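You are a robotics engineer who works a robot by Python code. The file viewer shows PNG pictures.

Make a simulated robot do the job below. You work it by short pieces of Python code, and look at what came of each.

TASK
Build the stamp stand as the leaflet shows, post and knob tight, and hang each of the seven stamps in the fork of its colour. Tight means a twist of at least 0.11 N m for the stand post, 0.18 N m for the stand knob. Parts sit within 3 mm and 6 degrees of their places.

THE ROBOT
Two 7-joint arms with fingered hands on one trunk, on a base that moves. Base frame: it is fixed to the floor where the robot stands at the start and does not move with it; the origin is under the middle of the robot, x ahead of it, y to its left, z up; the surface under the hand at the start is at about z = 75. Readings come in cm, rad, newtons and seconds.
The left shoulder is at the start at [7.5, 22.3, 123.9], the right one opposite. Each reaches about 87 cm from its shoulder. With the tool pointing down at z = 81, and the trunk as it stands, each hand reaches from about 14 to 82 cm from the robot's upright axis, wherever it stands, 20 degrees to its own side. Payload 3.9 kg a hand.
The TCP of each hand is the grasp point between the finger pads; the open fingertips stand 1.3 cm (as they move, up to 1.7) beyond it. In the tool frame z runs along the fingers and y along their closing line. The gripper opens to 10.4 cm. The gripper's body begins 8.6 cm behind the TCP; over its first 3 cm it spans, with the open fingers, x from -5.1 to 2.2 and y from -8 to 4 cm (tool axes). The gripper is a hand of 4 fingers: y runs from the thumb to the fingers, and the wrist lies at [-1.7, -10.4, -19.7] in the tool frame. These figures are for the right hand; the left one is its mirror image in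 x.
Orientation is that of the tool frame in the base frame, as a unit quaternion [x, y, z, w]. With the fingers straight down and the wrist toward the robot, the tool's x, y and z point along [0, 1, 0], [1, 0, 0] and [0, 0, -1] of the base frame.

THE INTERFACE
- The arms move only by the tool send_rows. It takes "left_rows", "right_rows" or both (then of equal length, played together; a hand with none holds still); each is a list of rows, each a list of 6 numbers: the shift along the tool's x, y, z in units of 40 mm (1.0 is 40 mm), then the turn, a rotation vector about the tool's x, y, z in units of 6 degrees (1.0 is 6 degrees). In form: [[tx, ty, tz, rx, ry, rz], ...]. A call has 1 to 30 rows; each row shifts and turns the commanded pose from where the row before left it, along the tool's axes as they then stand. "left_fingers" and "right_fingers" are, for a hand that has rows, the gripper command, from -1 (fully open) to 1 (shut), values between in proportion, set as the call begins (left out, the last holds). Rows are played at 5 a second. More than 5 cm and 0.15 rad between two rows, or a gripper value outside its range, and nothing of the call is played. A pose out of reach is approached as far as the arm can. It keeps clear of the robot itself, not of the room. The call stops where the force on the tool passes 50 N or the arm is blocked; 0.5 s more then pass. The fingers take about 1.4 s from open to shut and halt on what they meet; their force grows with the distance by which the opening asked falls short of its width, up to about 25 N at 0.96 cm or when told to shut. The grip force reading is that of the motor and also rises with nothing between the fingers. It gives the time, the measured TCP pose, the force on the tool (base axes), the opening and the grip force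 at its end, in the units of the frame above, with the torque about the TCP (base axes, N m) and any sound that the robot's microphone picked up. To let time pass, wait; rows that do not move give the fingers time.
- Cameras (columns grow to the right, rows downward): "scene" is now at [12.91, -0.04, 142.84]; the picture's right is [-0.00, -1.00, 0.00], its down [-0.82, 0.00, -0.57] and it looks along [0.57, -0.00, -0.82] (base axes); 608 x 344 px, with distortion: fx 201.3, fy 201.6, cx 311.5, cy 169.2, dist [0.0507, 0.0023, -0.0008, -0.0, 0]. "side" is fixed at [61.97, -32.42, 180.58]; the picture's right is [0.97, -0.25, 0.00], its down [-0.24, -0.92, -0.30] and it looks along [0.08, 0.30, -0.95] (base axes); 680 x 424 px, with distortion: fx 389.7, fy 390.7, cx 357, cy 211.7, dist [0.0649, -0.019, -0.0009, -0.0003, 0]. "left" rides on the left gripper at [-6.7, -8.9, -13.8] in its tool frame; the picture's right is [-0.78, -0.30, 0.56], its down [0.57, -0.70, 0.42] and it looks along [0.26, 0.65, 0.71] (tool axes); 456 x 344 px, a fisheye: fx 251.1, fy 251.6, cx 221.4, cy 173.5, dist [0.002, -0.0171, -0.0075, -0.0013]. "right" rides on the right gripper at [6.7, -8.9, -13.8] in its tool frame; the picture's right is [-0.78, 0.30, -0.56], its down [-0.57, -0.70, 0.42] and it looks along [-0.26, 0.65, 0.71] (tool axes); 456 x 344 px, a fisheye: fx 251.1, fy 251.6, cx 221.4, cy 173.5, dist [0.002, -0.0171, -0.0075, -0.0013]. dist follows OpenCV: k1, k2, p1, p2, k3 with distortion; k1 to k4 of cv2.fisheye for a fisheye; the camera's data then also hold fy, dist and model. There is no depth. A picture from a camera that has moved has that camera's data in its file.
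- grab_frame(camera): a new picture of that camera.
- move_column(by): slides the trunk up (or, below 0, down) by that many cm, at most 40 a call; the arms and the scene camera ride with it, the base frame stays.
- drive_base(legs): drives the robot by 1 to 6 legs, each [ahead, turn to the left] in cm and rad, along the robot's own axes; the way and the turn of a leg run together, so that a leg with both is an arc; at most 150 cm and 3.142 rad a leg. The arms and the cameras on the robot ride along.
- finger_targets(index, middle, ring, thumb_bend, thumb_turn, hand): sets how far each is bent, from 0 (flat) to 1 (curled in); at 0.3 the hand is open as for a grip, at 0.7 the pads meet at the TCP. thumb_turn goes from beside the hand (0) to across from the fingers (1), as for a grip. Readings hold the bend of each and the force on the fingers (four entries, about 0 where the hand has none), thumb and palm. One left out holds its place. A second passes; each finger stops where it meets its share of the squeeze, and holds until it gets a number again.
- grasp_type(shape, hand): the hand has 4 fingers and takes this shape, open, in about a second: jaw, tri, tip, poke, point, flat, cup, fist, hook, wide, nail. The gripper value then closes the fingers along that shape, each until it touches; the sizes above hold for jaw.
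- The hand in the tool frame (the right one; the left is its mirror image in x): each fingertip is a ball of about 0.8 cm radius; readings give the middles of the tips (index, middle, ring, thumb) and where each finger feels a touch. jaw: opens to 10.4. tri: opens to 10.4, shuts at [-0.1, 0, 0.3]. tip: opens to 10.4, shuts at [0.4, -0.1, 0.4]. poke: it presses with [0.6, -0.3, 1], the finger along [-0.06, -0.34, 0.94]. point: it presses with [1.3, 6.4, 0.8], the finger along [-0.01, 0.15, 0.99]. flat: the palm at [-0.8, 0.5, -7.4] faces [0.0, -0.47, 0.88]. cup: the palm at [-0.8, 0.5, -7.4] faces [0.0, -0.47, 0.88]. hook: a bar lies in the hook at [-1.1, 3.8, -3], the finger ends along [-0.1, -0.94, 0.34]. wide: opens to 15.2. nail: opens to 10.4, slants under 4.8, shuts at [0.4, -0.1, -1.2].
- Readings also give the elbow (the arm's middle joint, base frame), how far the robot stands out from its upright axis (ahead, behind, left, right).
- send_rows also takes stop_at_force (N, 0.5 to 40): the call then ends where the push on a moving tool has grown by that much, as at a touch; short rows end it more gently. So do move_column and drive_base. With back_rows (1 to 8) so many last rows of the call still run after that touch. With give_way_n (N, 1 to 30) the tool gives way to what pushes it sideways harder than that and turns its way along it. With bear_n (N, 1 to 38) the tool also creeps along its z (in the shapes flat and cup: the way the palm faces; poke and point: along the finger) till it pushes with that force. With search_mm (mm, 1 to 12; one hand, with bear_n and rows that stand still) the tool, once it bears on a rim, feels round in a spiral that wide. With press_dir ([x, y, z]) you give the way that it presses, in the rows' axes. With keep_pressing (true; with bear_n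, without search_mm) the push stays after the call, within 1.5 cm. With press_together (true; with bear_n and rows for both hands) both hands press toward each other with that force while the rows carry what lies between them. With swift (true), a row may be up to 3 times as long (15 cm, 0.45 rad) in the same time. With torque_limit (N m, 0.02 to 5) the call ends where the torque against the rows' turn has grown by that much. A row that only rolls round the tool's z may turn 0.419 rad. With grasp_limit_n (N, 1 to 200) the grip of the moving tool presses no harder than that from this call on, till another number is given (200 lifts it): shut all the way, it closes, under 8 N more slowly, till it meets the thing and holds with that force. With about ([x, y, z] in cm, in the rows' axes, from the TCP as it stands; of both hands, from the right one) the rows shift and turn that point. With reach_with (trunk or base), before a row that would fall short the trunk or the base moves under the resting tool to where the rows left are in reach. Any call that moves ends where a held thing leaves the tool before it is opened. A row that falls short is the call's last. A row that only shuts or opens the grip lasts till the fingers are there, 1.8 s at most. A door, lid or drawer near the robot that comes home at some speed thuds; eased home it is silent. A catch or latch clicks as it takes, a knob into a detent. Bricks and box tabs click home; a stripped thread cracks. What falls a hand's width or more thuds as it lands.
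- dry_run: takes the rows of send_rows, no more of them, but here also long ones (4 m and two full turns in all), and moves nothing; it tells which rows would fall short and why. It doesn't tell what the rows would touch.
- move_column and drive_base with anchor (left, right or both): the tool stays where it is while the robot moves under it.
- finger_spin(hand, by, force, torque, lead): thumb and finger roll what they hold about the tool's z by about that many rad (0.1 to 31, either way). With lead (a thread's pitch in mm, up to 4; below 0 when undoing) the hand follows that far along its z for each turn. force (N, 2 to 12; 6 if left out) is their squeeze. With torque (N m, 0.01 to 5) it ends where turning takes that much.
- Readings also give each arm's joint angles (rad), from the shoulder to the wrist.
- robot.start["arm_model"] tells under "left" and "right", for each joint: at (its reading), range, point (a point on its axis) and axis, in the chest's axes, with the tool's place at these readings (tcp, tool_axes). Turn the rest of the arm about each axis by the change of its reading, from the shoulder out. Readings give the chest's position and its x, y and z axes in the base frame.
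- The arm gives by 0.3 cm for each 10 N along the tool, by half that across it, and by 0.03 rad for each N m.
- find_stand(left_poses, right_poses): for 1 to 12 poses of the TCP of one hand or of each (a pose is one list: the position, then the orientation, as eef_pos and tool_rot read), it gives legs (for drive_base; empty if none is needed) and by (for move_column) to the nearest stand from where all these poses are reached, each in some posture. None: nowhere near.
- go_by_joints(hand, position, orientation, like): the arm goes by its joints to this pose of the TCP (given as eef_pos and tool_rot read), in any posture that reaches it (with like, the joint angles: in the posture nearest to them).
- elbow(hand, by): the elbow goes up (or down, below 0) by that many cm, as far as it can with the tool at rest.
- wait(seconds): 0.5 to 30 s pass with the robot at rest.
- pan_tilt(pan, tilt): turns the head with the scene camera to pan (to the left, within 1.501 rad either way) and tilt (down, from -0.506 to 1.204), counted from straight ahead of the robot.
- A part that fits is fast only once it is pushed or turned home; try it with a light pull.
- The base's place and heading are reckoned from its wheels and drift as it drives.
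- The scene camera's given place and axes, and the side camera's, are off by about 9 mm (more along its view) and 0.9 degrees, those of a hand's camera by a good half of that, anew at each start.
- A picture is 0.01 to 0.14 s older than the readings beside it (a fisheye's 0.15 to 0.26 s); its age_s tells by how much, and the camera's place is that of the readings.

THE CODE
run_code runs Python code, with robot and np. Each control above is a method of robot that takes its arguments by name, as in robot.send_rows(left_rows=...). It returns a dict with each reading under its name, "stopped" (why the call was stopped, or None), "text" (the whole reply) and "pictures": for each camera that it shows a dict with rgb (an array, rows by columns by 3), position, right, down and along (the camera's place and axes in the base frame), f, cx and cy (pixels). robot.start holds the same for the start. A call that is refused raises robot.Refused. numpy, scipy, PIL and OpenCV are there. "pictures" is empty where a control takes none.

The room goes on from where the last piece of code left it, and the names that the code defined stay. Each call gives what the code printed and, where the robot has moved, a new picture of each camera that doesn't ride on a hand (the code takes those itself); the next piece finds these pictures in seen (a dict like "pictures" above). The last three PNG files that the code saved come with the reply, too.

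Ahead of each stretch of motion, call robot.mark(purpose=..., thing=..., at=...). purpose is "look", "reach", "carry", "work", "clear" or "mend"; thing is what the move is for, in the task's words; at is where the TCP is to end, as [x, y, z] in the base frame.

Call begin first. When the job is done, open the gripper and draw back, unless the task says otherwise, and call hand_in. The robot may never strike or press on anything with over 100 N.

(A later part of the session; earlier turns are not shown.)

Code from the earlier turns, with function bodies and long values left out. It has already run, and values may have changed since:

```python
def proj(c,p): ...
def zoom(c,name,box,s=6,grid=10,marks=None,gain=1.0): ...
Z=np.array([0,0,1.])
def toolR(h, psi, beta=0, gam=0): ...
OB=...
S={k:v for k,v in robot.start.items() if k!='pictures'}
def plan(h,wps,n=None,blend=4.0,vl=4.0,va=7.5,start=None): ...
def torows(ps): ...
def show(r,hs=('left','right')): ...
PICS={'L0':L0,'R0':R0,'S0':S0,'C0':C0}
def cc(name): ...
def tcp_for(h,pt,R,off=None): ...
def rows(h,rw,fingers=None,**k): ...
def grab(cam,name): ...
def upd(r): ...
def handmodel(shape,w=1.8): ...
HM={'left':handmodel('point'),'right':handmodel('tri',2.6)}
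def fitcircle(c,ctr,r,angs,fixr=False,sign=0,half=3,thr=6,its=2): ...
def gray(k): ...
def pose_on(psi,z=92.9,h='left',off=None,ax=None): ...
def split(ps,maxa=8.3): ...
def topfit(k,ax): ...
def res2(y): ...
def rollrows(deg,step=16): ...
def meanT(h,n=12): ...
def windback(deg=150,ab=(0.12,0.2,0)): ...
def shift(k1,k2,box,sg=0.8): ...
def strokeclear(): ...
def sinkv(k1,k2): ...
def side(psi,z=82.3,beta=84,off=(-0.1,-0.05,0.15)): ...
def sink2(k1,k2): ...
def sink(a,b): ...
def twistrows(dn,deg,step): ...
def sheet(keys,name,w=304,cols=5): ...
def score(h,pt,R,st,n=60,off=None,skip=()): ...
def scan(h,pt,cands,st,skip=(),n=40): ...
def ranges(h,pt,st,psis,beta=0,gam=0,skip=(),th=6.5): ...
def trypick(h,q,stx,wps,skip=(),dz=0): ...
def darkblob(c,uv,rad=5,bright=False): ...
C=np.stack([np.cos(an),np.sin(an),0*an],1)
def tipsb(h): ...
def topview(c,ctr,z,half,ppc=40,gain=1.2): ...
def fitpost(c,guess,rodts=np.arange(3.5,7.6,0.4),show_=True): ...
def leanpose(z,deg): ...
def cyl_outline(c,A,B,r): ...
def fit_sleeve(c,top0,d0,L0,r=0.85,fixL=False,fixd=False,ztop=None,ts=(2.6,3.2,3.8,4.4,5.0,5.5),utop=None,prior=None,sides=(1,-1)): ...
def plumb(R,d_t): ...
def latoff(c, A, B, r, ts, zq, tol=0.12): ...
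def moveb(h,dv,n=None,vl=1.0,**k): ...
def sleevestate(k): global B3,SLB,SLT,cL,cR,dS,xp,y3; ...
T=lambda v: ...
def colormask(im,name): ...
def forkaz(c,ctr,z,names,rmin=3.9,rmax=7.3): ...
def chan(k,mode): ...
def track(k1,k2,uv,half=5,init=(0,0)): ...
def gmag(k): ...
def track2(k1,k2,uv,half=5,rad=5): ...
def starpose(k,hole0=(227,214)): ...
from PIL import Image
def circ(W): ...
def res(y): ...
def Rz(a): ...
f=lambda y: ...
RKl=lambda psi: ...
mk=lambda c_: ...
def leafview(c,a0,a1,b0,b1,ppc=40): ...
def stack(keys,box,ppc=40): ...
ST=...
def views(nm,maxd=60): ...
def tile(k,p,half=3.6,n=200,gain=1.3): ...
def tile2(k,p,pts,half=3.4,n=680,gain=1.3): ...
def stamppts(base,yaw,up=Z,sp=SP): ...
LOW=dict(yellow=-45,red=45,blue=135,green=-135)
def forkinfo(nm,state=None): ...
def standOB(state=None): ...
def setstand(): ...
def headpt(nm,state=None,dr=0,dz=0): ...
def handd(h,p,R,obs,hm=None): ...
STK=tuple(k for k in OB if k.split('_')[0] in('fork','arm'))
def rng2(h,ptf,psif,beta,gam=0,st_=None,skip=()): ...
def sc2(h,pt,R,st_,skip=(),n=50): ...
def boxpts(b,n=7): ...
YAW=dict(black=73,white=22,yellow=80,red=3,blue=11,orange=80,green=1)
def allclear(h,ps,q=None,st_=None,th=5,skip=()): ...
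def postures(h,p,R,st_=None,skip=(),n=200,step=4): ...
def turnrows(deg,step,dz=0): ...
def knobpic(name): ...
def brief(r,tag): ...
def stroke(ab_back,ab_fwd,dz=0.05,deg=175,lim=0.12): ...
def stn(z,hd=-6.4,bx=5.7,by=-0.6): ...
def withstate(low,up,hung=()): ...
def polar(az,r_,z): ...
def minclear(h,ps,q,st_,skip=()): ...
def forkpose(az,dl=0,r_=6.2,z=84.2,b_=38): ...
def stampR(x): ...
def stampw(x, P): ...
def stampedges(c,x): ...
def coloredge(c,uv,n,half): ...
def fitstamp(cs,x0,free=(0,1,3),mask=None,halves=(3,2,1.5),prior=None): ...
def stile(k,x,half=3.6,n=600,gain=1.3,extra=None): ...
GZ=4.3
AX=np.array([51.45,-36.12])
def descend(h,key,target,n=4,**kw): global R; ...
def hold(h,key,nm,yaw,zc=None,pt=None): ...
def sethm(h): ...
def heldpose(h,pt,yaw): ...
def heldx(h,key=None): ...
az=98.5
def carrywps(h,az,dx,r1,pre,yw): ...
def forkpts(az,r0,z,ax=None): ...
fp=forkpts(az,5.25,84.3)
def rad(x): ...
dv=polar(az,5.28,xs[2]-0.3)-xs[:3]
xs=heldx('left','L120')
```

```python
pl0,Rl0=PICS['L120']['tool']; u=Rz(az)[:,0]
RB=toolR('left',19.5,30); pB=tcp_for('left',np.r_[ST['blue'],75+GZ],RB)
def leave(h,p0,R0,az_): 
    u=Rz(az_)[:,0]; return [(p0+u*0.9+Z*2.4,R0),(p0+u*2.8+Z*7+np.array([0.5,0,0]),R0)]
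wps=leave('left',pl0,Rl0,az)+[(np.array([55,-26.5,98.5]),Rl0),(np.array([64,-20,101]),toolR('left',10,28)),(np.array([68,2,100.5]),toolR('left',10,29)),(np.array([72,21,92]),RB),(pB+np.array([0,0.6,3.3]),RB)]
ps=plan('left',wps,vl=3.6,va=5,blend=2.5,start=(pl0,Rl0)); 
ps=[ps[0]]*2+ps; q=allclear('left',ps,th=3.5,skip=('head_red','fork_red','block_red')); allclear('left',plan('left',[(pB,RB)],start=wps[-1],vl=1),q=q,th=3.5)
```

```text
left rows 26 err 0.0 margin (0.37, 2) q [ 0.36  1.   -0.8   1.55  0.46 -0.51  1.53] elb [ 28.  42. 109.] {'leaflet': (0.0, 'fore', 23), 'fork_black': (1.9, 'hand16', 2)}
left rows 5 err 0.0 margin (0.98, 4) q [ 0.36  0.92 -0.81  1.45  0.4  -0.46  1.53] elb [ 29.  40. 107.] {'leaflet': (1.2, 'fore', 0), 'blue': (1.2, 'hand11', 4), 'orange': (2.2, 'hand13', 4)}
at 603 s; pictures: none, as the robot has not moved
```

```python
for psi,b_ in((12.5,30),(12.5,33),(8,33),(16,33)):
    RB=toolR('left',psi,b_); pB=tcp_for('left',np.r_[ST['blue'],75+GZ],RB)
    wps=leave('left',pl0,Rl0,az)+[(np.array([55,-26.5,98.5]),Rl0),(np.array([64,-20,101]),toolR('left',10,28)),(np.array([68,4,101]),toolR('left',5,29)),(np.array([71,24,97]),toolR('left',psi-5,b_)),(pB+np.array([-0.3,1.8,7]),RB),(pB+np.array([0,0.6,3.3]),RB)]
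    ps=plan('left',wps,vl=3.6,va=5,blend=2.5,start=(pl0,Rl0)); print(psi,b_)
    q=allclear('left',ps,th=3.5,skip=('head_red','fork_red','block_red')); allclear('left',plan('left',[(pB,RB)],start=wps[-1],vl=1),q=q,th=3.5)
```

```text
12.5 30
left rows 25 err 0.0 margin (0.4, 2) q [ 0.38  1.01 -0.79  1.53  0.7  -0.46  1.23] elb [ 29.  42. 110.] {'leaflet': (1.8, 'fore', 24), 'fork_black': (1.9, 'hand16', 0)}
left rows 5 err 0.0 margin (1.0, 4) q [ 0.38  0.93 -0.81  1.43  0.66 -0.41  1.22] elb [ 29.  40. 108.] {'blue': (1.2, 'hand11', 4), 'leaflet': (1.8, 'fore', 0), 'orange': (1.9, 'hand13', 3)}
12.5 33
left rows 25 err 0.0 margin (0.4, 2) q [ 0.37  1.01 -0.78  1.52  0.76 -0.41  1.2 ] elb [ 29.  42. 110.] {'fork_black': (1.9, 'hand16', 0), 'leaflet': (2.2, 'fore', 24), 'orange': (3.2, 'hand13', 24)}
left rows 5 err 0.0 margin (1.01, 4) q [ 0.37  0.93 -0.8   1.42  0.72 -0.36  1.18] elb [ 29.  41. 108.] {'blue': (1.2, 'hand19', 4), 'orange': (1.8, 'hand13', 3), 'leaflet': (2.3, 'fore', 0)}
8 33
left rows 25 err 0.0 margin (0.4, 2) q [ 0.43  1.04 -0.82  1.5   0.97 -0.38  1.  ] elb [ 30.  42. 111.] {'fork_black': (1.9, 'hand16', 0), 'leaflet': (2.7, 'hand8', 3), 'orange': (3.2, 'hand13', 24)}
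left rows 5 err 0.0 margin (1.03, 4) q [ 0.43  0.96 -0.85  1.4   0.95 -0.33  0.97] elb [ 30.  41. 109.] {'blue': (1.1, 'hand11', 4), 'orange': (1.7, 'hand13', 3), 'leaflet': (2.9, 'fore', 0)}
16 33
left rows 25 err 0.0 margin (0.4, 2) q [ 0.34  0.98 -0.74  1.53  0.62 -0.44  1.34] elb [ 28.  42. 109.] {'leaflet': (1.8, 'fore', 24), 'fork_black': (1.9, 'hand16', 0), 'orange': (3.4, 'hand13', 24)}
left rows 5 err 0.0 margin (1.0, 4) q [ 0.34  0.9  -0.76  1.43  0.57 -0.39  1.32] elb [ 28.  40. 107.] {'blue': (1.2, 'hand19', 4), 'leaflet': (1.8, 'fore', 0), 'orange': (1.9, 'hand13', 4)}
at 603 s; pictures: none, as the robot has not moved
```

```python
psi,b_=14,32; RB=toolR('left',psi,b_); pB=tcp_for('left',np.r_[ST['blue'],75+GZ],RB)
wps=leave('left',pl0,Rl0,az)+[(np.array([55,-26.5,98.5]),Rl0),(np.array([64,-20,101]),toolR('left',10,28)),(np.array([68,4,101]),toolR('left',5,29)),(np.array([71,24,97]),toolR('left',psi-7,b_)),(pB+np.array([-0.3,2.0,7]),toolR('left',psi-2,b_)),(pB+np.array([0,0.6,3.3]),RB)]
ps=plan('left',wps[:2],vl=1.8,va=5,blend=2,start=(pl0,Rl0))[:-1]; ps=[ps[0]]*1+ps+plan('left',wps[2:],vl=3.8,va=5,blend=3,start=ps[-1])[1:]
allclear('left',ps,th=3.5,skip=('head_red','fork_red','block_red'))
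robot.mark(purpose='reach',thing='blue stamp',at=[float(v) for v in pB.round(1)])
r=upd(robot.send_rows(left_rows=torows(ps),left_fingers=0.34)); show(r,('left',)); print(r.get('heard'))
c=grab('right','R121'); d=grab('left','L121')
xb,e,n=fitstamp(d,np.r_[ST['blue'],75+GZ,YAW['blue'],0,0]); print('blue',xb.round(2),e,n)
xr,e,n=fitstamp(c,np.r_[headpt('red'),8,0,0],free=(0,1,3,4,5)); print('red',xr.round(2),e,n,rad(xr))
Image.fromarray(np.hstack([stile('L121',xb,half=4.5,n=680),stile('R121',xr,half=4.5,n=680,extra=fp)])).save('a.png')
```

```text
left rows 28 err 0.0 margin (0.37, 2) q [ 0.35  0.99 -0.75  1.53  0.68 -0.45  1.26] elb [ 28.  42. 109.] {'fork_black': (1.8, 'hand17', 3), 'leaflet': (1.9, 'fore', 27), 'orange': (3.4, 'hand13', 27)}
t 610.4 stopped None
left [73.1  22.41 82.55] psi 13.8 z [ 0.121 -0.513 -0.85 ] F [0.0, 0.9, -0.2] T [-0.03, -0.01, 0.01] w 3.59 gf 0.1 ff [0.0, 0.1, 0.0, 0.0, 0.0, 0.1]
   q [ 0.347  0.981 -0.738  1.522  0.696 -0.456  1.227] elb [28.4, 41.75, 109.02] (1.8, 'leaflet', 'fore') chest z 124.34
   left joints allow a turn about the tool's z of : [0.349, -2.094]
None
blue [73.11 21.5  79.3  11.69  0.    0.  ] 0.2981144874134751 111
red [ 50.76 -30.65  85.1    8.2   -0.42  -0.39] 0.2186356887324976 153 (np.float64(5.5148759282401345), np.float64(97.15843958970419))
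at 610 s; pictures: scene, side, a.png
```

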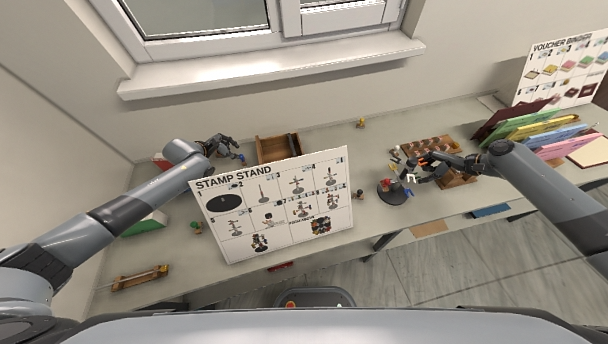

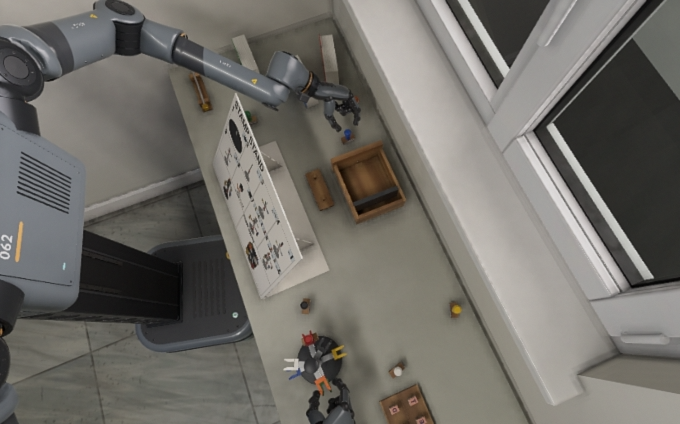

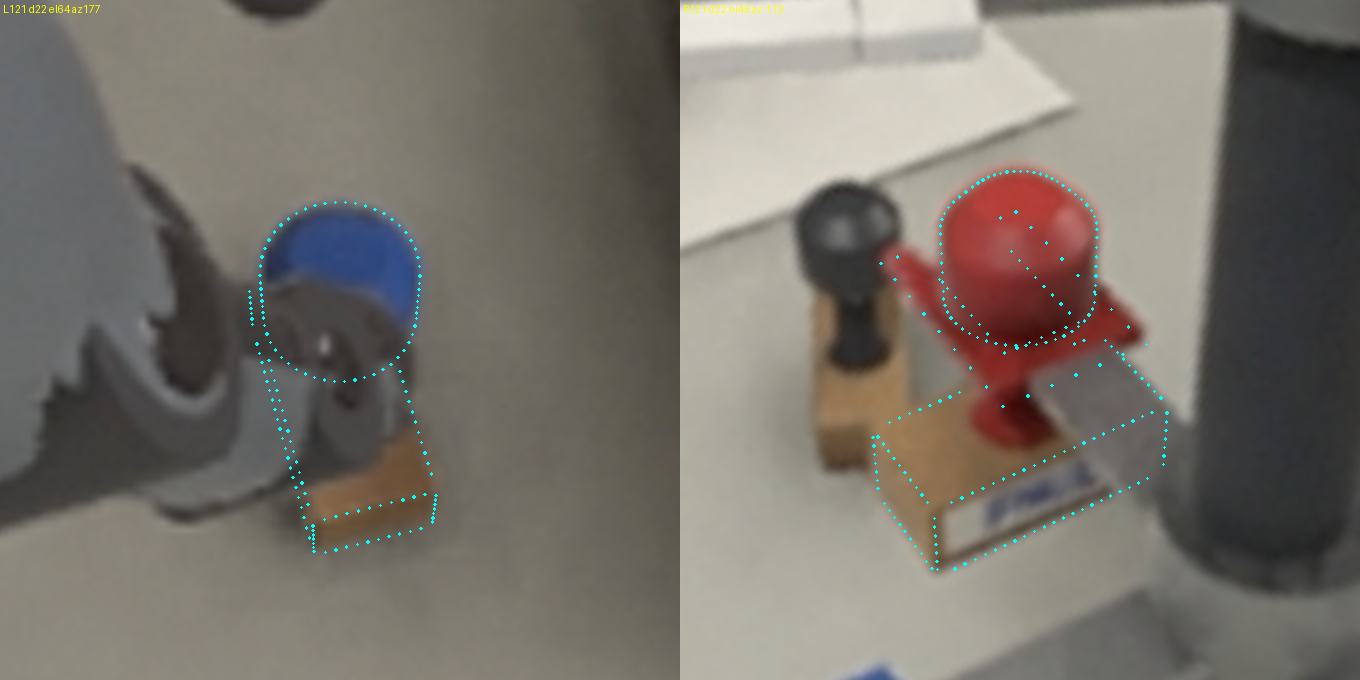

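```python
HM['right']=handmodel('tip',3.2)
def pusherpose(azf,dl,b_=35,rt=5.6,z=84.3):
    # right index tip beside the fork whose azimuth is azf
    at=azf+np.degrees(np.arcsin(1.83/rt)); R_=toolR('right',azf+90+dl,b_); return (polar(at,rt,z)-R_@np.array([0.91,2.32,0.41]),R_)
print(rad(tipsb('right')[0]),tipsb('right')[0].round(2),rad(tipsb('right')[3]))
a0=-82; a1=-165
arc=[pusherpose(a0+(a1-a0)*t,10*t) for t in np.linspace(0,1,18)]
ps=[PICS['R121']['tool']]+arc
allclear('right',ps,th=3.5,skip=STK); print(max(np.linalg.norm(a[0]-b[0]) for a,b in zip(ps[:-1],ps[1:])))
robot.mark(purpose='work',thing='four-fork star',at=[float(v) for v in arc[-1][0].round(1)])
r=upd(robot.send_rows(right_rows=torows(ps),stop_at_force=2.2)); show(r,('right',)); print(r.get('heard'))
c=grab('right','R122'); x_,E,m=fitcircle(c,np.r_[AX,75.5],5.67,np.arange(0,360,6),fixr=True); print(x_.round(2),len(E),round(m,3),forkaz(c,x_[:2],84.3,['blue','green','yellow']),forkaz(c,x_[:2],92.2,['orange'],3.0,6.3))
zoom(c,'a.png',(0,30,330,344),s=3.5,grid=20,gain=1.3)
```

```text
(np.float64(5.846719792481305), np.float64(303.2052688929015)) [ 54.65 -41.01  84.69] (np.float64(6.511216341005831), np.float64(257.3710775905305))
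right rows 18 err 0.0 margin (0.34, 4) q [-0.58  0.12 -0.12  2.17 -0.31 -0.82  1.39] elb [ -4. -24.  99.] {'cradle': (2.8, 'hand8', 2)}
0.7962224981613089
t 611.9 stopped stopped in row 4 (right hand): the force on the tool changed by as much as was asked; the commanded pose now lies on the row's line, as far along as the tool got
right [ 51.26 -42.41  84.24] psi 1.8 z [-0.017  0.574 -0.819] F [3.1, 0.6, 0.2] T [-0.01, -0.01, -0.03] w 3.35 gf 0.0 ff [2.9, 0.0, 0.0, 0.0, 0.0, 0.1]
   q [-0.084  1.094 -0.161  1.672  1.775 -0.785 -0.147] elb [8.31, -49.16, 110.41] (1.3, 'fork_green', 'hand11') chest z 124.48
   right_touch : [[0.9, 1.77, 0.34], None, None, None]
   right joints allow a turn about the tool's z of : [3.316, -1.396]
   stopped in row 4 (right hand) : the force on the tool changed by as much as was asked; the commanded pose now lies on the row's line, as far along as the tool got
None
[ 51.27 -36.18   5.67] 39 0.036 {'blue': (186.6, 5.19, np.float64(4.94)), 'green': (275.0, 5.26, np.float64(3.1)), 'yellow': (6.4, 5.39, np.float64(3.88))} {'orange': (279.8, 4.67, np.float64(2.41))}
at 612 s; pictures: scene, side, a.png
```

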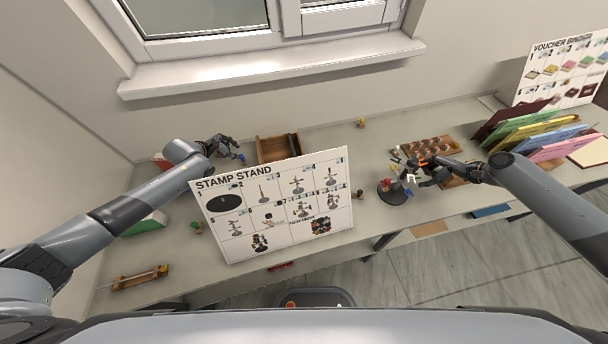

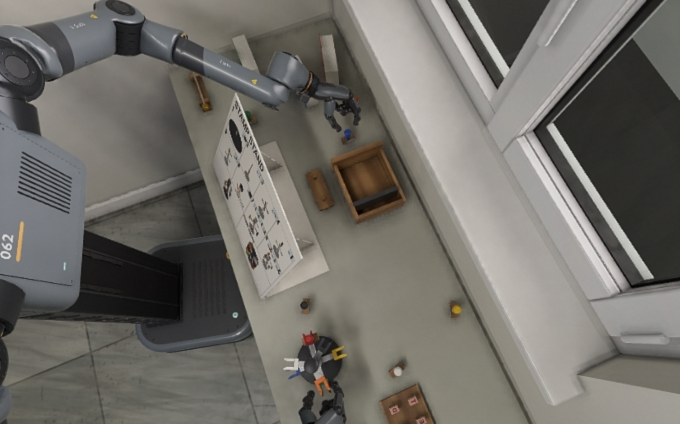

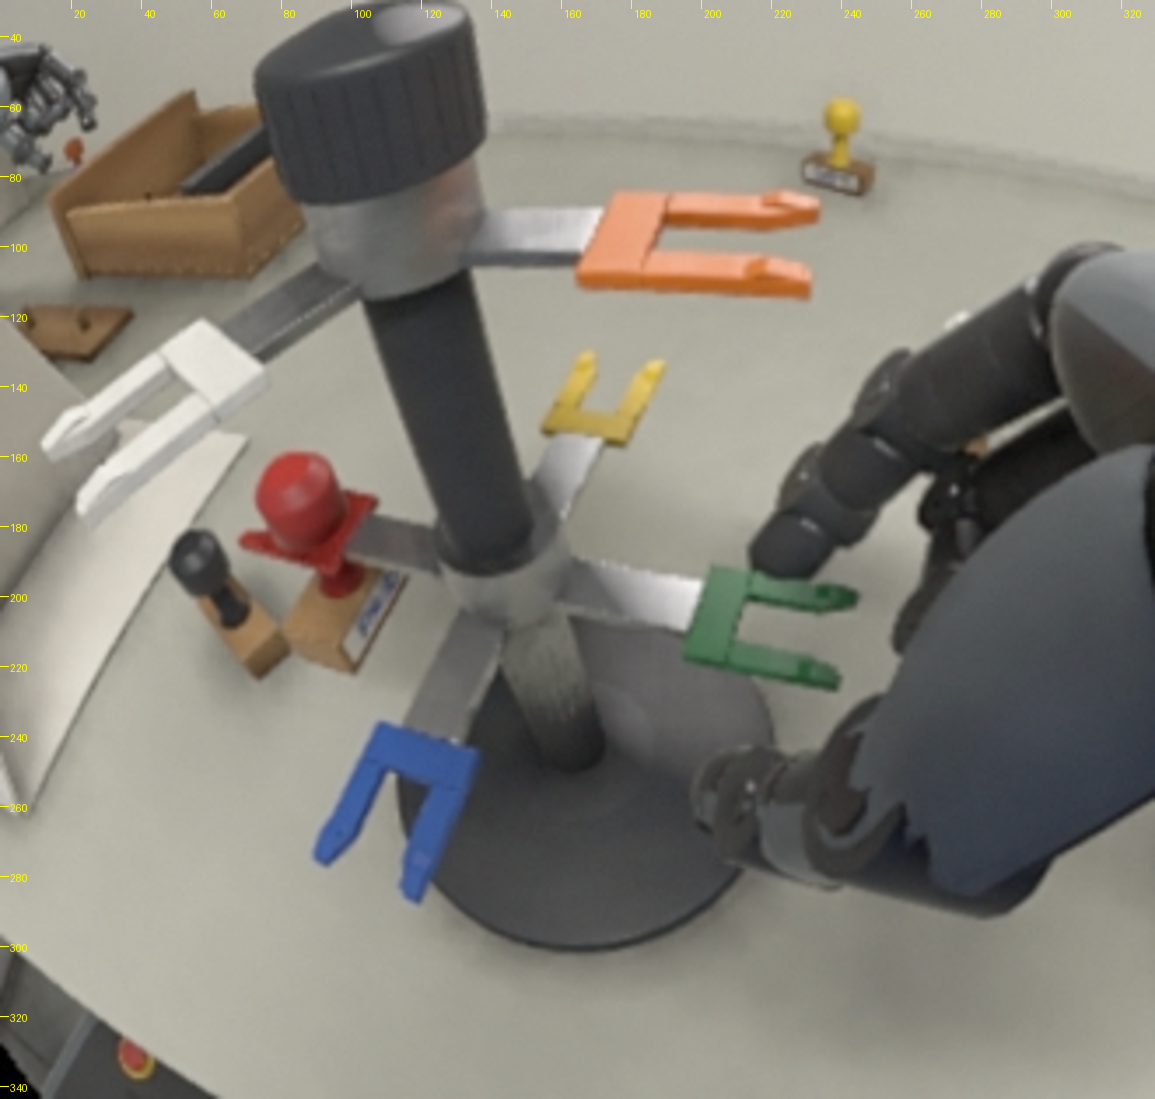

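```python
AX=np.array([51.3,-36.17]); withstate(51.3,51.3,['red']); OB['plate']=(np.r_[AX,75.4],np.array([5.2,5.2,0.6]),np.eye(3))
HM['right']=handmodel('tip',4.2); pr,Rr=PICS['R122']['tool']
PK=np.array([0.44,-0.06,0.35])
def knobpose(psi,z=94.4,ax=None): 
    R_=toolR('right',psi); return (tcp_for('right',np.r_[AX if ax is None else ax,z],R_,PK),R_)
p1=pr+Rr[:,1]*0.45-Rr[:,2]*0.5
wr=[(p1,Rr),(p1+Rz(-85)[:,0]*2.8+Z*4,Rr),(polar(-80,10,97),toolR('right',35,22)),(polar(-70,3,100),toolR('right',95,5)),knobpose(118,97.5)]
ps=plan('right',wr,vl=2.4,va=7,blend=2,start=(pr,Rr)); q=allclear('right',ps,th=3,skip=('fork_green',))
q=allclear('right',plan('right',[knobpose(118),knobpose(75),knobpose(36)],start=wr[-1],vl=1,va=6),q=q,th=3)
```

```text
right rows 21 err 0.0 margin (0.14, 6) q [ 0.57  1.04 -0.36  1.65  1.84 -1.87 -1.55] elb [ 23. -48. 114.] {}
right rows 18 err 0.0 margin (0.14, 6) q [-0.04  1.21 -0.11  2.13  1.32 -1.01 -0.22] elb [ 10. -51. 114.] {'top': (1.2, 'hand11', 6), 'fork_black': (2.9, 'hand17', 13)}
at 612 s; pictures: none, as the robot has not moved
```

```python
robot.mark(purpose='reach',thing='stand knob',at=[float(v) for v in knobpose(118)[0].round(1)])
r=upd(robot.send_rows(right_rows=torows(ps),right_fingers=0.2)); show(r,('right',))
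c=grab('right','R123'); x_,E,m=fitcircle(c,np.r_[AX,75.5],5.67,np.arange(0,360,6),fixr=True); print(x_.round(2),len(E),round(m,3),forkaz(c,x_[:2],84.3,['blue','green','yellow']))
xk,E,m=fitcircle(c,np.r_[x_[:2],95.25],1.47,np.arange(0,360,8),fixr=True,half=2); print('knob',xk.round(2),len(E),m)
zoom(c,'a.png',(100,150,280,310),s=6,grid=20,gain=1.5,marks=np.vstack([proj(c,np.r_[xk[:2],95.25]+1.47*C),proj(c,np.r_[xk[:2],93.55]+1.47*C),proj(c,np.r_[x_[:2],75.5]+5.67*C)]))
```

```text
t 616.5 stopped None
right [ 51.63 -35.8   97.96] psi 118.6 z [ 0.  0. -1.] F [-0.4, 1.1, 0.8] T [0.02, -0.01, 0.03] w 4.11 gf 0.2 ff [0.0, 0.0, 0.0, 0.1, 0.1, 0.0]
   q [ 0.613  1.089 -0.438  1.649  1.89  -1.822 -1.574] elb [23.25, -48.29, 115.66] (4.0, 'top', 'hand19') chest z 124.42
   right joints allow a turn about the tool's z of : [4.014, -1.745]
[ 51.59 -36.1    5.67] 51 0.031 {'blue': (188.6, 5.18, np.float64(3.99)), 'green': (276.4, 5.3, np.float64(4.09)), 'yellow': (6.8, 5.2, np.float64(4.38))}
knob [ 51.43 -36.1    1.47] 33 0.020660653555843567
at 617 s; pictures: scene, side, a.png
```

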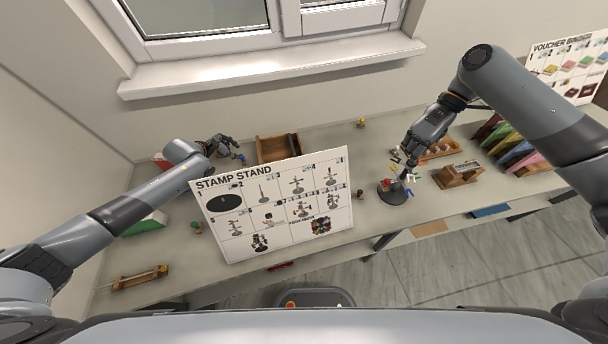

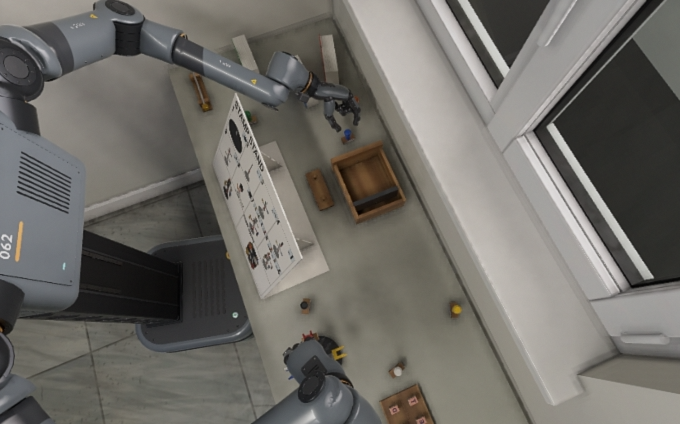

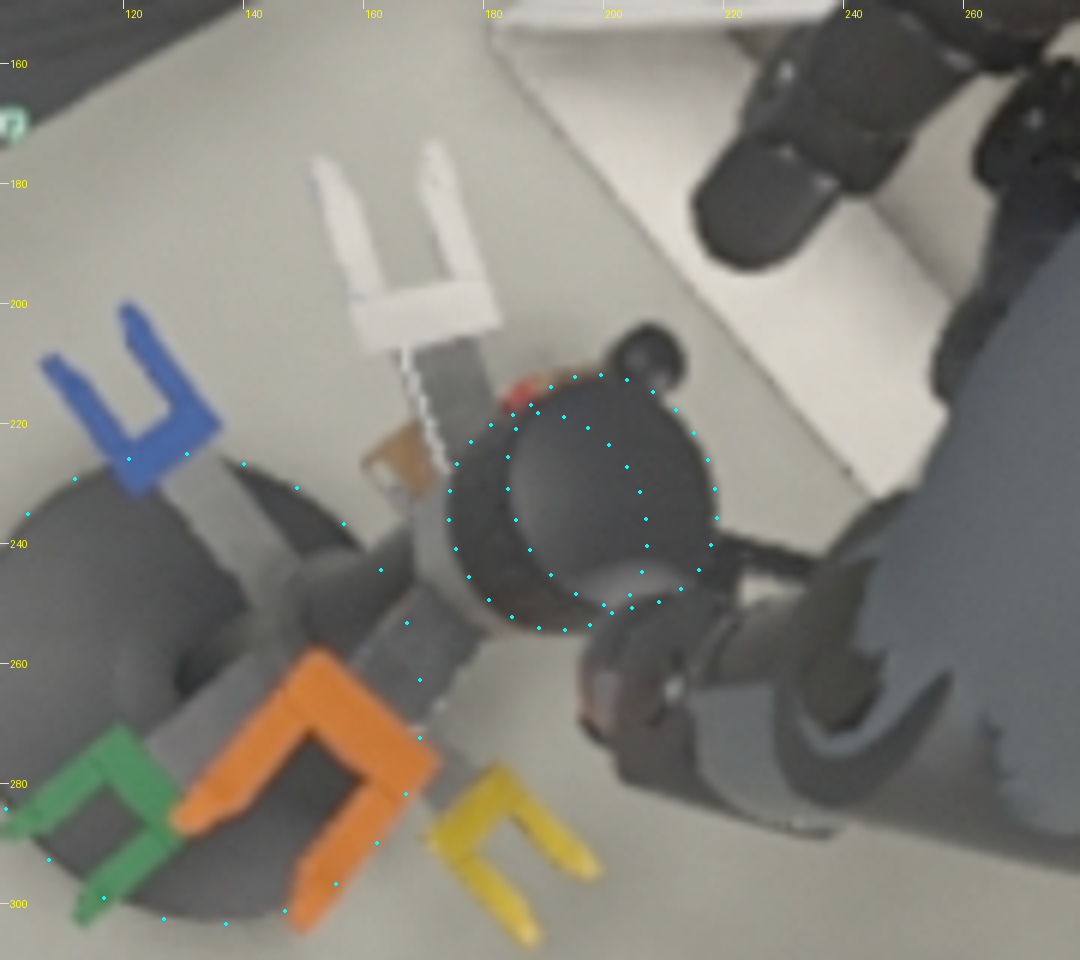

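```python
def descrows(h,key,target,off=None):
    pm,Rm=PICS[key]['tool']; dv=tcp_for(h,target,Rm,off)-pm; print('dv',dv.round(2))
    return [[float(v) for v in Rm.T@(dv*np.array([a,a,b]))/4]+[0,0,0] for a,b in zip((0.45,0.4,0.15,0),(0.2,0.35,0.3,0.15))]
r=upd(robot.send_rows(left_rows=descrows('left','L121',np.r_[73.17,21.47,75+GZ]),right_rows=descrows('right','R123',np.r_[xk[:2],94.35],PK))); show(r)
c=grab('right','R124'); d=grab('left','L124')
pm,Rm=PICS['R124']['tool']; xk,E,m=fitcircle(c,np.r_[xk[:2],95.25],1.47,np.arange(0,360,8),fixr=True,half=2); kt=Rm.T@(np.r_[xk[:2],94.4]-pm); print('knob in tool',kt.round(2),len(E),m)
pm,Rm=PICS['L124']['tool']; xb,e,n=fitstamp(d,np.r_[73.17,21.47,75+GZ,12,0,0],free=(0,1),mask=lambda i,uv:(uv[:,0]>236)|((uv[:,1]<213)&(uv[:,0]>205))); print(xb.round(2),e,n,'in tool',(Rm.T@(xb[:3]-pm)).round(2))
stile('L124',xb,half=4.5,n=700,extra=tipsb('left')).save('b.png')
zoom(c,'a.png',(160,160,290,280),s=7,grid=20,gain=1.5,marks=np.vstack([proj(c,np.r_[xk[:2],95.25]+1.47*C),proj(c,np.r_[xk[:2],93.55]+1.47*C)]))
```

```text
dv [ 0.03 -0.43 -3.11]
dv [ 0.17 -0.09 -3.29]
t 617.7 stopped None
left [73.14 22.01 79.55] psi 13.8 z [ 0.121 -0.513 -0.85 ] F [0.4, 0.4, 0.7] T [-0.04, -0.03, 0.0] w 3.59 gf 0.1 ff [0.0, 0.0, 0.0, 0.1, 0.1, 0.0]
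   q [ 0.346  0.908 -0.754  1.431  0.663 -0.408  1.206] elb [28.55, 40.15, 107.48] (1.3, 'blue', 'hand19') chest z 124.42
right [ 51.92 -35.79  94.55] psi 118.4 z [ 0.  0. -1.] F [0.3, 0.5, -0.3] T [0.04, 0.0, -0.02] w 4.11 gf 0.0 ff [0.0, 0.0, 0.1, 0.0, 0.0, 0.1]
   q [ 0.59   1.049 -0.473  1.604  1.833 -1.787 -1.625] elb [23.2, -47.88, 114.23] (0.9, 'top', 'hand11') chest z 124.42
   left joints allow a turn about the tool's z of : [0.349, -1.92]
   right joints allow a turn about the tool's z of : [3.316, -1.745]
knob in tool [ 0.52 -0.11  0.17] 37 0.011355393673254222
[73.09 21.39 79.3  12.    0.    0.  ] 0.19576774351024195 69 in tool [-0.39 -0.15  0.49]
at 618 s; pictures: scene, side, b.png, a.png
```

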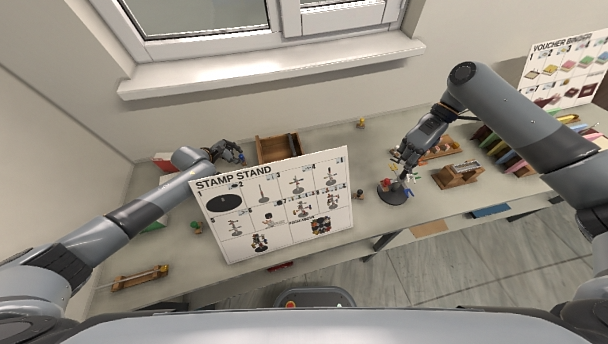

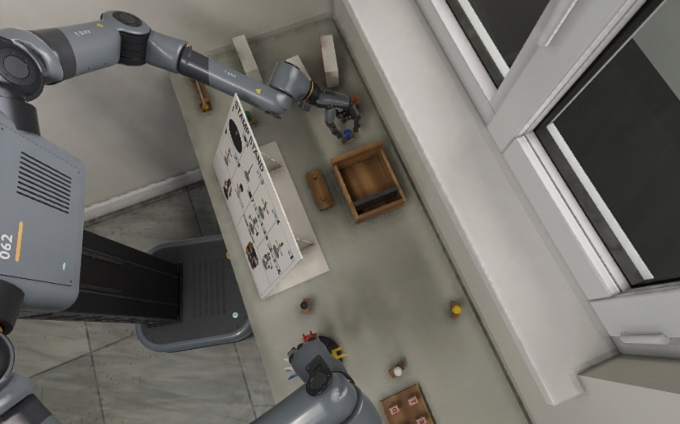

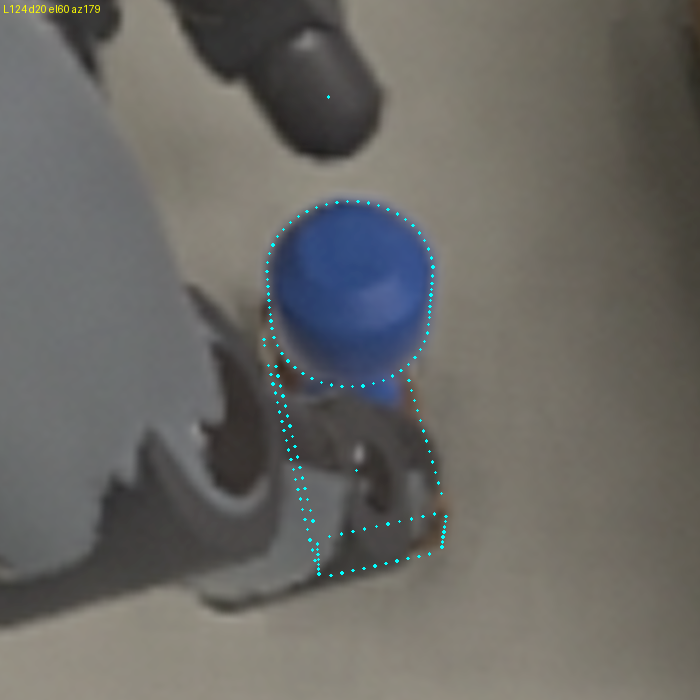

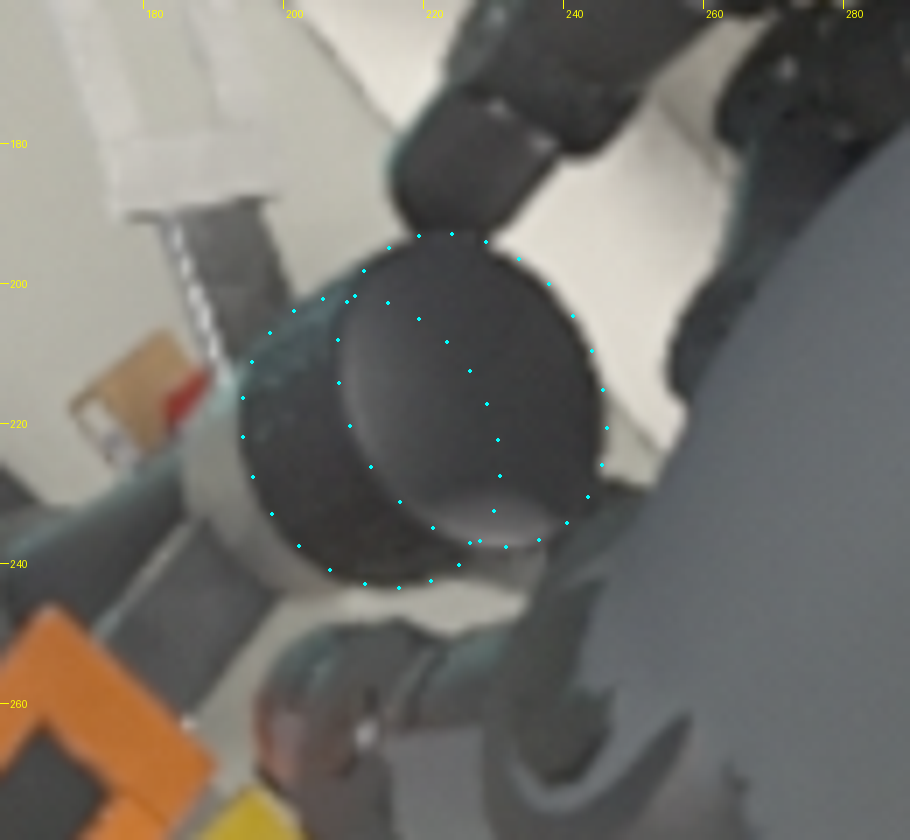

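```python
robot.mark(purpose='work',thing='stamp stand',at=[51.0,-37.4,94.6])
r=rows('right',[[0.015,-0.01,0,0,0,0]]+[[0]*6]*7,fingers=1,grasp_limit_n=16)
if S['right_grip_force']>11:
    r=rows('right',[[0,0,-0.04,0,0,0]]*4+[[0]*6]*2); print(r.get('heard'))
c=grab('right','R125'); zoom(c,'a.png',(90,160,290,330),s=5,grid=20,gain=1.5)
pm,Rm=PICS['R125']['tool']
for z in(75.5,75.9): print(z,fitcircle(c,np.r_[51.5,-36.1,z],5.67,np.arange(0,360,6))[0].round(2))
```

```text
t 620.3 stopped None
right [ 51.79 -35.99  94.66] psi 118.2 z [ 0.002  0.    -1.   ] F [-1.2, 0.9, -0.2] T [0.05, 0.03, -0.14] w 2.29 gf 16.0 ff [15.0, 0.0, 0.1, 0.0, 14.4, 0.0]
   q [ 0.585  1.054 -0.469  1.609  1.836 -1.785 -1.623] elb [23.08, -47.81, 114.31] (1.0, 'top', 'hand11') chest z 124.42
   left_mean force : [-0.12, -0.12, 0.0]
   right_mean force : [-0.94, 0.24, 0.01]
   right_touch : [[0.9, 1.43, 0.36], None, None, [0.04, -1.31, 0.33]]
   right joints allow a turn about the tool's z of : [3.316, -1.745]
   tips [[0.86, 1.75, 0.42], [-1.12, -0.17, -5.66], [-3.08, -0.46, -6.43], [0.0, -1.96, 0.23]]
t 621.7 stopped None
right [ 51.8  -35.93  94.89] psi 118.5 z [ 0.  0. -1.] F [0.0, -0.8, -12.9] T [0.06, -0.04, -0.01] w 2.09 gf 15.8 ff [12.7, 0.0, 0.0, 0.1, 12.6, 0.0]
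   q [ 0.588  1.058 -0.464  1.613  1.841 -1.792 -1.621] elb [22.98, -48.05, 114.38] (1.4, 'top', 'hand11') chest z 124.48
   left_mean force : [0.04, -0.04, -0.04]
   right_mean force : [-0.36, 0.06, -12.21]
   right_touch : [[0.81, 1.29, 0.4], None, None, [-0.16, -1.44, 0.16]]
   right joints allow a turn about the tool's z of : [3.316, -1.745]
   tips [[0.84, 1.66, 0.38], [-1.12, -0.17, -5.66], [-3.08, -0.46, -6.43], [-0.32, -2.03, 0.37]]
None
75.5 [ 51.8  -36.37   5.67]
75.9 [ 51.78 -36.5    5.6 ]
at 622 s; pictures: scene, side, a.png
```

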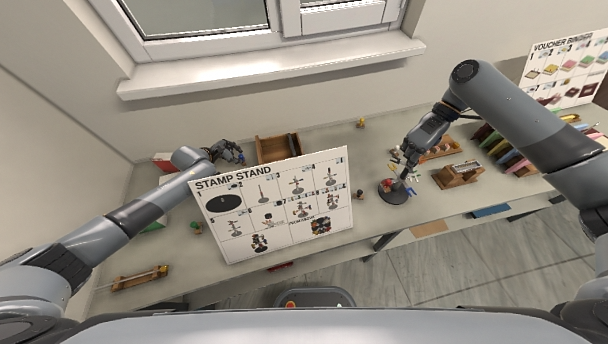

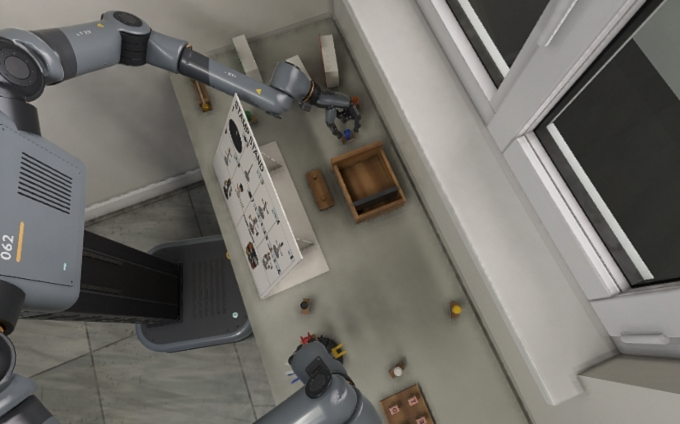

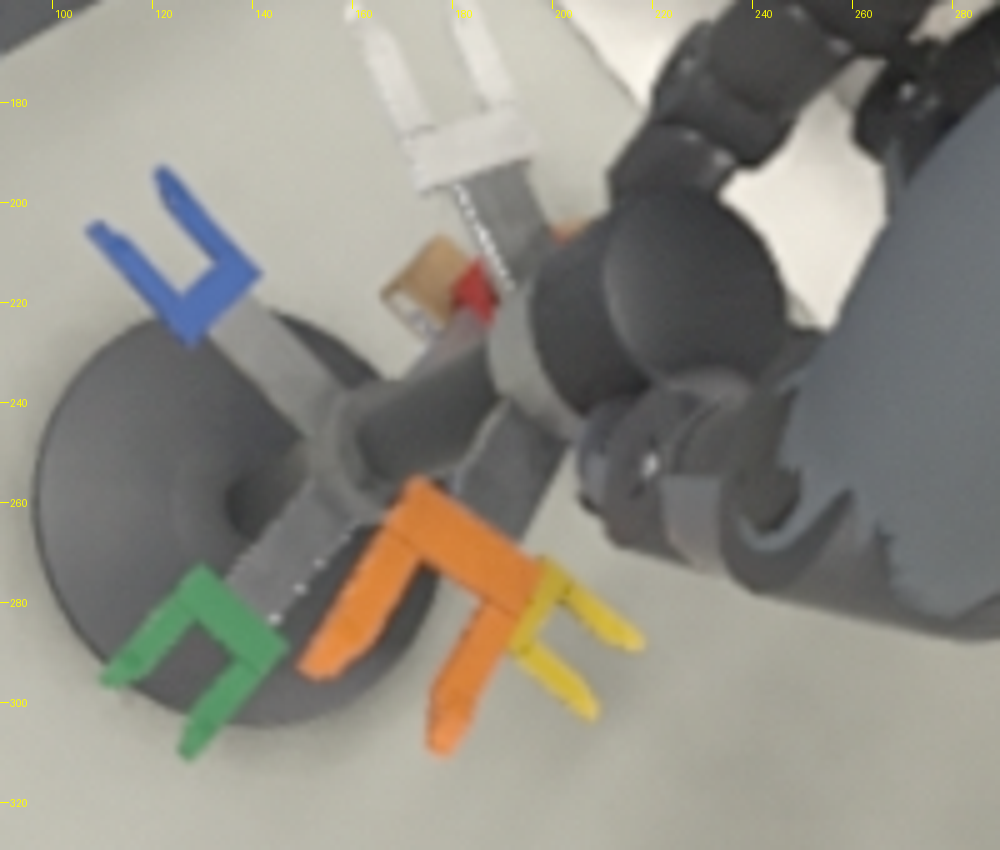

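```python
c=cc('R125'); xk,E,m=fitcircle(c,np.r_[51.5,-36.2,95.45],1.47,np.arange(0,360,8),fixr=True,half=2); print('knob',xk.round(2)); 
mid=np.array([51.68,-36.3]); fa=forkaz(c,mid,84.5,['blue','green','yellow']); print(fa)
azb=np.mean([fa['blue'][0],fa['green'][0]-90,fa['yellow'][0]+180]); print(azb)
pm,Rm=PICS['R125']['tool']; R=Rm; kt=Rm.T@(np.r_[xk[:2],94.6]-pm); print(kt.round(2))
ang=azb-103.5; n=16; v=np.ones(n); v[[0,-1]]=0.35; v[[1,-2]]=0.7; s=np.r_[0,np.cumsum(v)/v.sum()]
k0=pm+Rm@kt; dk=np.array([-0.3,-1.2,0]); ps=[(pm,Rm)]
for t in s[1:]:
    R_=Rz(-ang*t)@Rm; ps.append((k0+dk*t+Z*0.06*min(1,4*t)-R_@kt,R_))
allclear('right',ps,th=1,skip=STK+('top',))
r=upd(robot.send_rows(right_rows=torows(ps))); show(r,('right',)); print(r.get('heard'),S['right_fingertips'])
r=rows('right',[[0,0,0.045,0,0,0]]*4+[[0]*6]*2)
c=grab('right','R126'); x_,E,m=fitcircle(c,np.r_[(k0+dk)[:2],75.5],5.67,np.arange(0,360,6),fixr=True,half=5,its=3); print(x_.round(2),len(E),round(m,3),forkaz(c,x_[:2],84.3,['blue','green','yellow']))
zoom(c,'a.png',(70,130,290,330),s=5,grid=20,gain=1.5,marks=proj(c,np.r_[x_[:2],75.5]+5.67*C))
```

```text
knob [ 51.63 -36.26   1.47]
{'blue': (195.3, 5.1, np.float64(3.94)), 'green': (284.5, 5.26, np.float64(4.53)), 'yellow': (13.3, 5.62, np.float64(3.5))}
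194.36666666666667
[ 0.29 -0.19  0.23]
right rows 16 err 0.0 margin (0.24, 6) q [-0.06  1.39 -0.19  2.17  1.27 -0.82  0.02] elb [  9. -52. 119.] {}
t 626.5 stopped None
right [ 51.44 -37.58  95.38] psi 27.7 z [ 0.002 -0.001 -1.   ] F [0.4, -0.2, -13.4] T [-0.03, 0.0, 0.01] w 2.08 gf 16.2 ff [13.3, 0.1, 0.1, 0.0, 13.4, 0.1]
   q [-0.07   1.454 -0.178  2.183  1.311 -0.792  0.031] elb [8.91, -52.5, 120.15] (2.0, 'top', 'hand17') chest z 124.18
   right_touch : [[0.81, 1.21, 0.4], None, None, [0.07, -1.49, 0.33]]
   right joints allow a turn about the tool's z of : [1.745, -3.316]
None [[0.78, 1.74, 0.41], [-1.12, -0.17, -5.66], [-2.95, -0.44, -6.37], [-0.01, -2.05, 0.38]]
t 627.8 stopped None
right [ 51.62 -37.62  94.92] psi 27.7 z [ 0.002 -0.001 -1.   ] F [-0.3, -0.2, -9.1] T [-0.05, -0.05, 0.0] w 2.09 gf 16.5 ff [13.6, 0.0, 0.0, 0.1, 14.5, 0.0]
   q [-0.058  1.438 -0.202  2.176  1.29  -0.791  0.033] elb [8.94, -52.16, 119.81] (1.4, 'top', 'hand11') chest z 124.18
   left_mean force : [0.08, -0.16, 0.32]
   right_mean force : [-1.04, -0.39, -9.32]
   right_touch : [[0.83, 1.34, 0.45], None, None, [0.01, -1.49, 0.26]]
   right joints allow a turn about the tool's z of : [1.745, -3.316]
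   tips [[0.8, 1.71, 0.38], [-1.12, -0.17, -5.66], [-2.95, -0.44, -6.37], [-0.01, -2.05, 0.38]]
[ 51.09 -37.43   5.67] 52 0.036 {'blue': (99.5, 5.17, np.float64(4.37)), 'green': (190.6, 5.08, np.float64(3.93)), 'yellow': (280.9, 5.42, np.float64(3.96))}
at 628 s; pictures: scene, side, a.png
```

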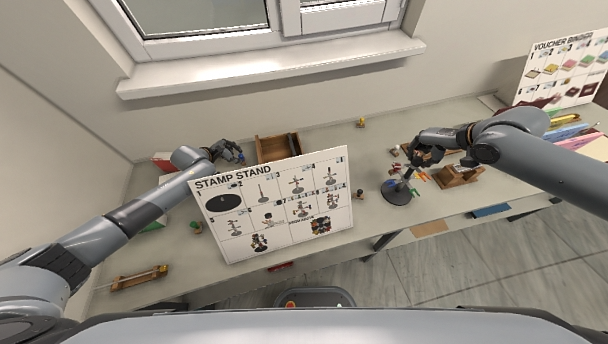

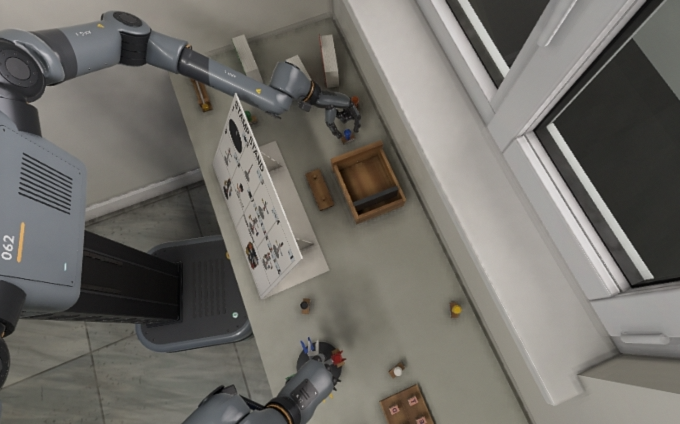

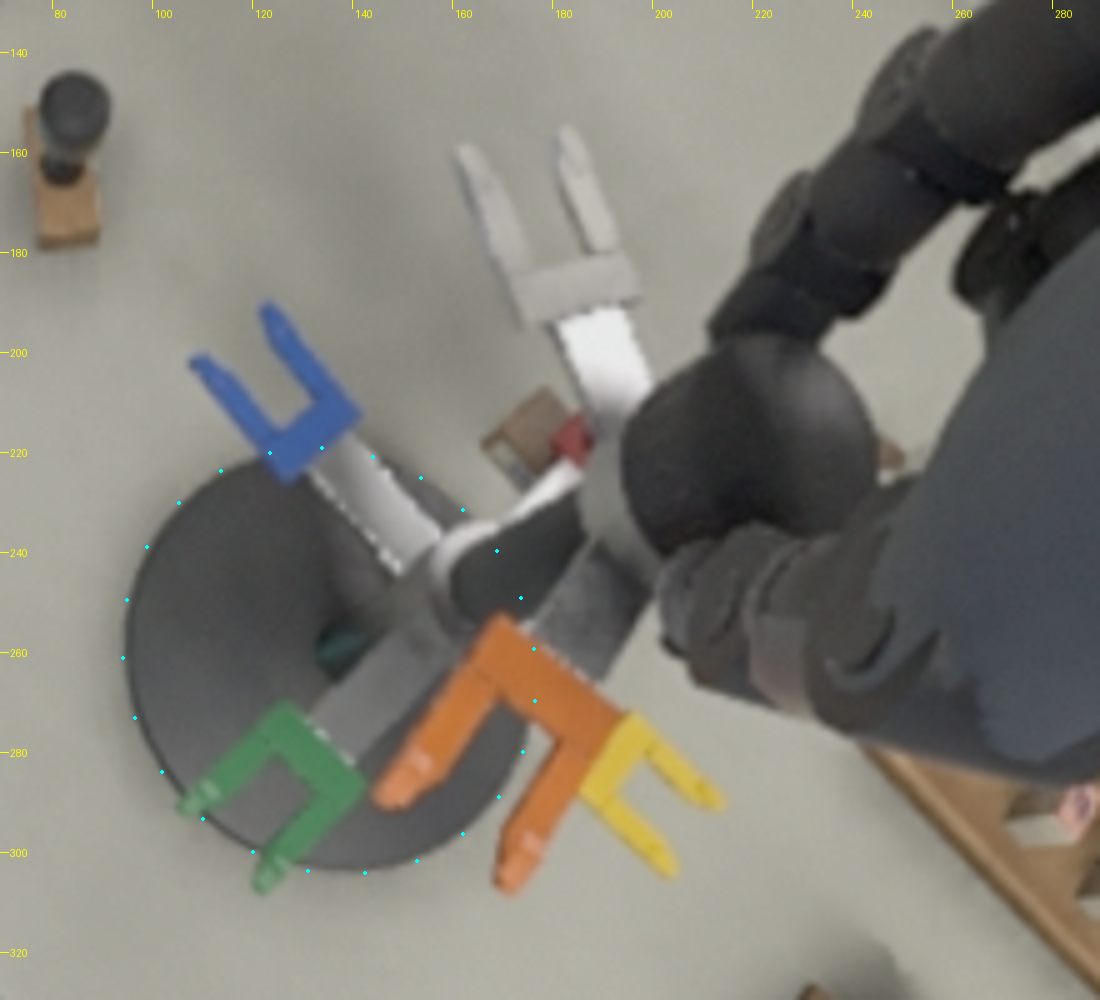

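```python
r=rows('right',[[0,0,0.04,0,0,0]]*2+[[0]*6]*2)
if r['right_mean force'][2]<-2: r=rows('right',[[0,0,-r['right_mean force'][2]*0.033/4,0,0,0]]+[[0]*6]*2)
robot.mark(purpose='reach',thing='blue stamp',at=[73.1,22.0,79.5])
r=rows('left',[[0.0,-0.02,0.025,0,0,0]]+[[0]*6]*3,fingers=1,grasp_limit_n=7)
d=grab('left','L127'); stile('L127',xb,half=4.5,n=700,extra=tipsb('left')).save('b.png'); print(tipsb('left').round(2),S['right_ft_force'],S['right_wrist_torque'])
```

```text
t 628.7 stopped None
right [ 51.52 -37.7   94.77] psi 27.7 z [ 0.003 -0.002 -1.   ] F [-2.5, -0.1, -3.0] T [0.02, 0.03, -0.03] w 2.1 gf 16.4 ff [14.1, 0.1, 0.0, 0.0, 16.5, 0.0]
   q [-0.058  1.435 -0.206  2.173  1.29  -0.789  0.03 ] elb [8.79, -52.26, 119.66] (1.2, 'top', 'hand11') chest z 124.27
   left_mean force : [0.18, -0.45, 0.06]
   right_mean force : [-2.92, -0.47, -2.36]
   right_touch : [[0.82, 1.21, 0.48], None, None, [-0.07, -1.53, 0.38]]
   right joints allow a turn about the tool's z of : [1.745, -3.316]
   tips [[0.8, 1.71, 0.38], [-1.12, -0.17, -5.66], [-2.95, -0.44, -6.37], [0.02, -2.08, 0.3]]
t 629.4 stopped None
right [ 51.52 -37.7   94.77] psi 27.7 z [ 0.003 -0.002 -1.   ] F [-2.9, 0.3, -2.2] T [-0.03, 0.04, -0.03] w 2.1 gf 16.8 ff [14.2, 0.0, 0.0, 0.0, 16.6, 0.0]
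   q [-0.058  1.435 -0.206  2.173  1.29  -0.787  0.028] elb [8.79, -52.26, 119.66] (1.2, 'top', 'hand11') chest z 124.27
   left_mean force : [-0.31, 0.09, 0.0]
   right_mean force : [-2.49, -0.36, -1.79]
   right_touch : [[0.75, 1.19, 0.38], None, None, [-0.04, -1.44, 0.23]]
   right joints allow a turn about the tool's z of : [1.745, -3.316]
   tips [[0.8, 1.71, 0.38], [-1.12, -0.17, -5.66], [-2.95, -0.44, -6.37], [0.02, -2.08, 0.3]]
t 631.4 stopped None
left [73.06 21.96 79.54] psi 13.8 z [ 0.123 -0.514 -0.849] F [1.2, -0.8, 1.7] T [-0.02, 0.01, -0.04] w 1.35 gf 7.0 ff [6.7, 0.1, 0.0, 0.0, 6.0, 0.0]
   q [ 0.342  0.911 -0.749  1.442  0.658 -0.414  1.211] elb [28.32, 40.35, 106.93] (1.2, 'blue', 'hand17') chest z 124.27
   left_mean force : [0.32, -0.1, 0.48]
   left_touch : [[-0.75, 0.78, 0.45], None, None, [-0.11, -1.08, 0.31]]
   right_mean force : [-2.55, -0.15, -1.96]
   right_touch : [[0.78, 1.26, 0.33], None, None, [0.03, -1.46, 0.24]]
   left joints allow a turn about the tool's z of : [0.349, -1.92]
   tips [[-0.74, 1.37, 0.53], [1.13, -0.32, -5.25], [2.99, -0.77, -6.02], [-0.03, -1.7, 0.12]]
[[74.61 21.4  79.48]
 [71.87 25.51 83.4 ]
 [70.96 27.33 83.08]
 [71.43 21.47 79.46]] [-2.8, -0.3, -1.6] [-0.01, 0.04, 0.0]
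at 631 s; pictures: scene, side, b.png
```

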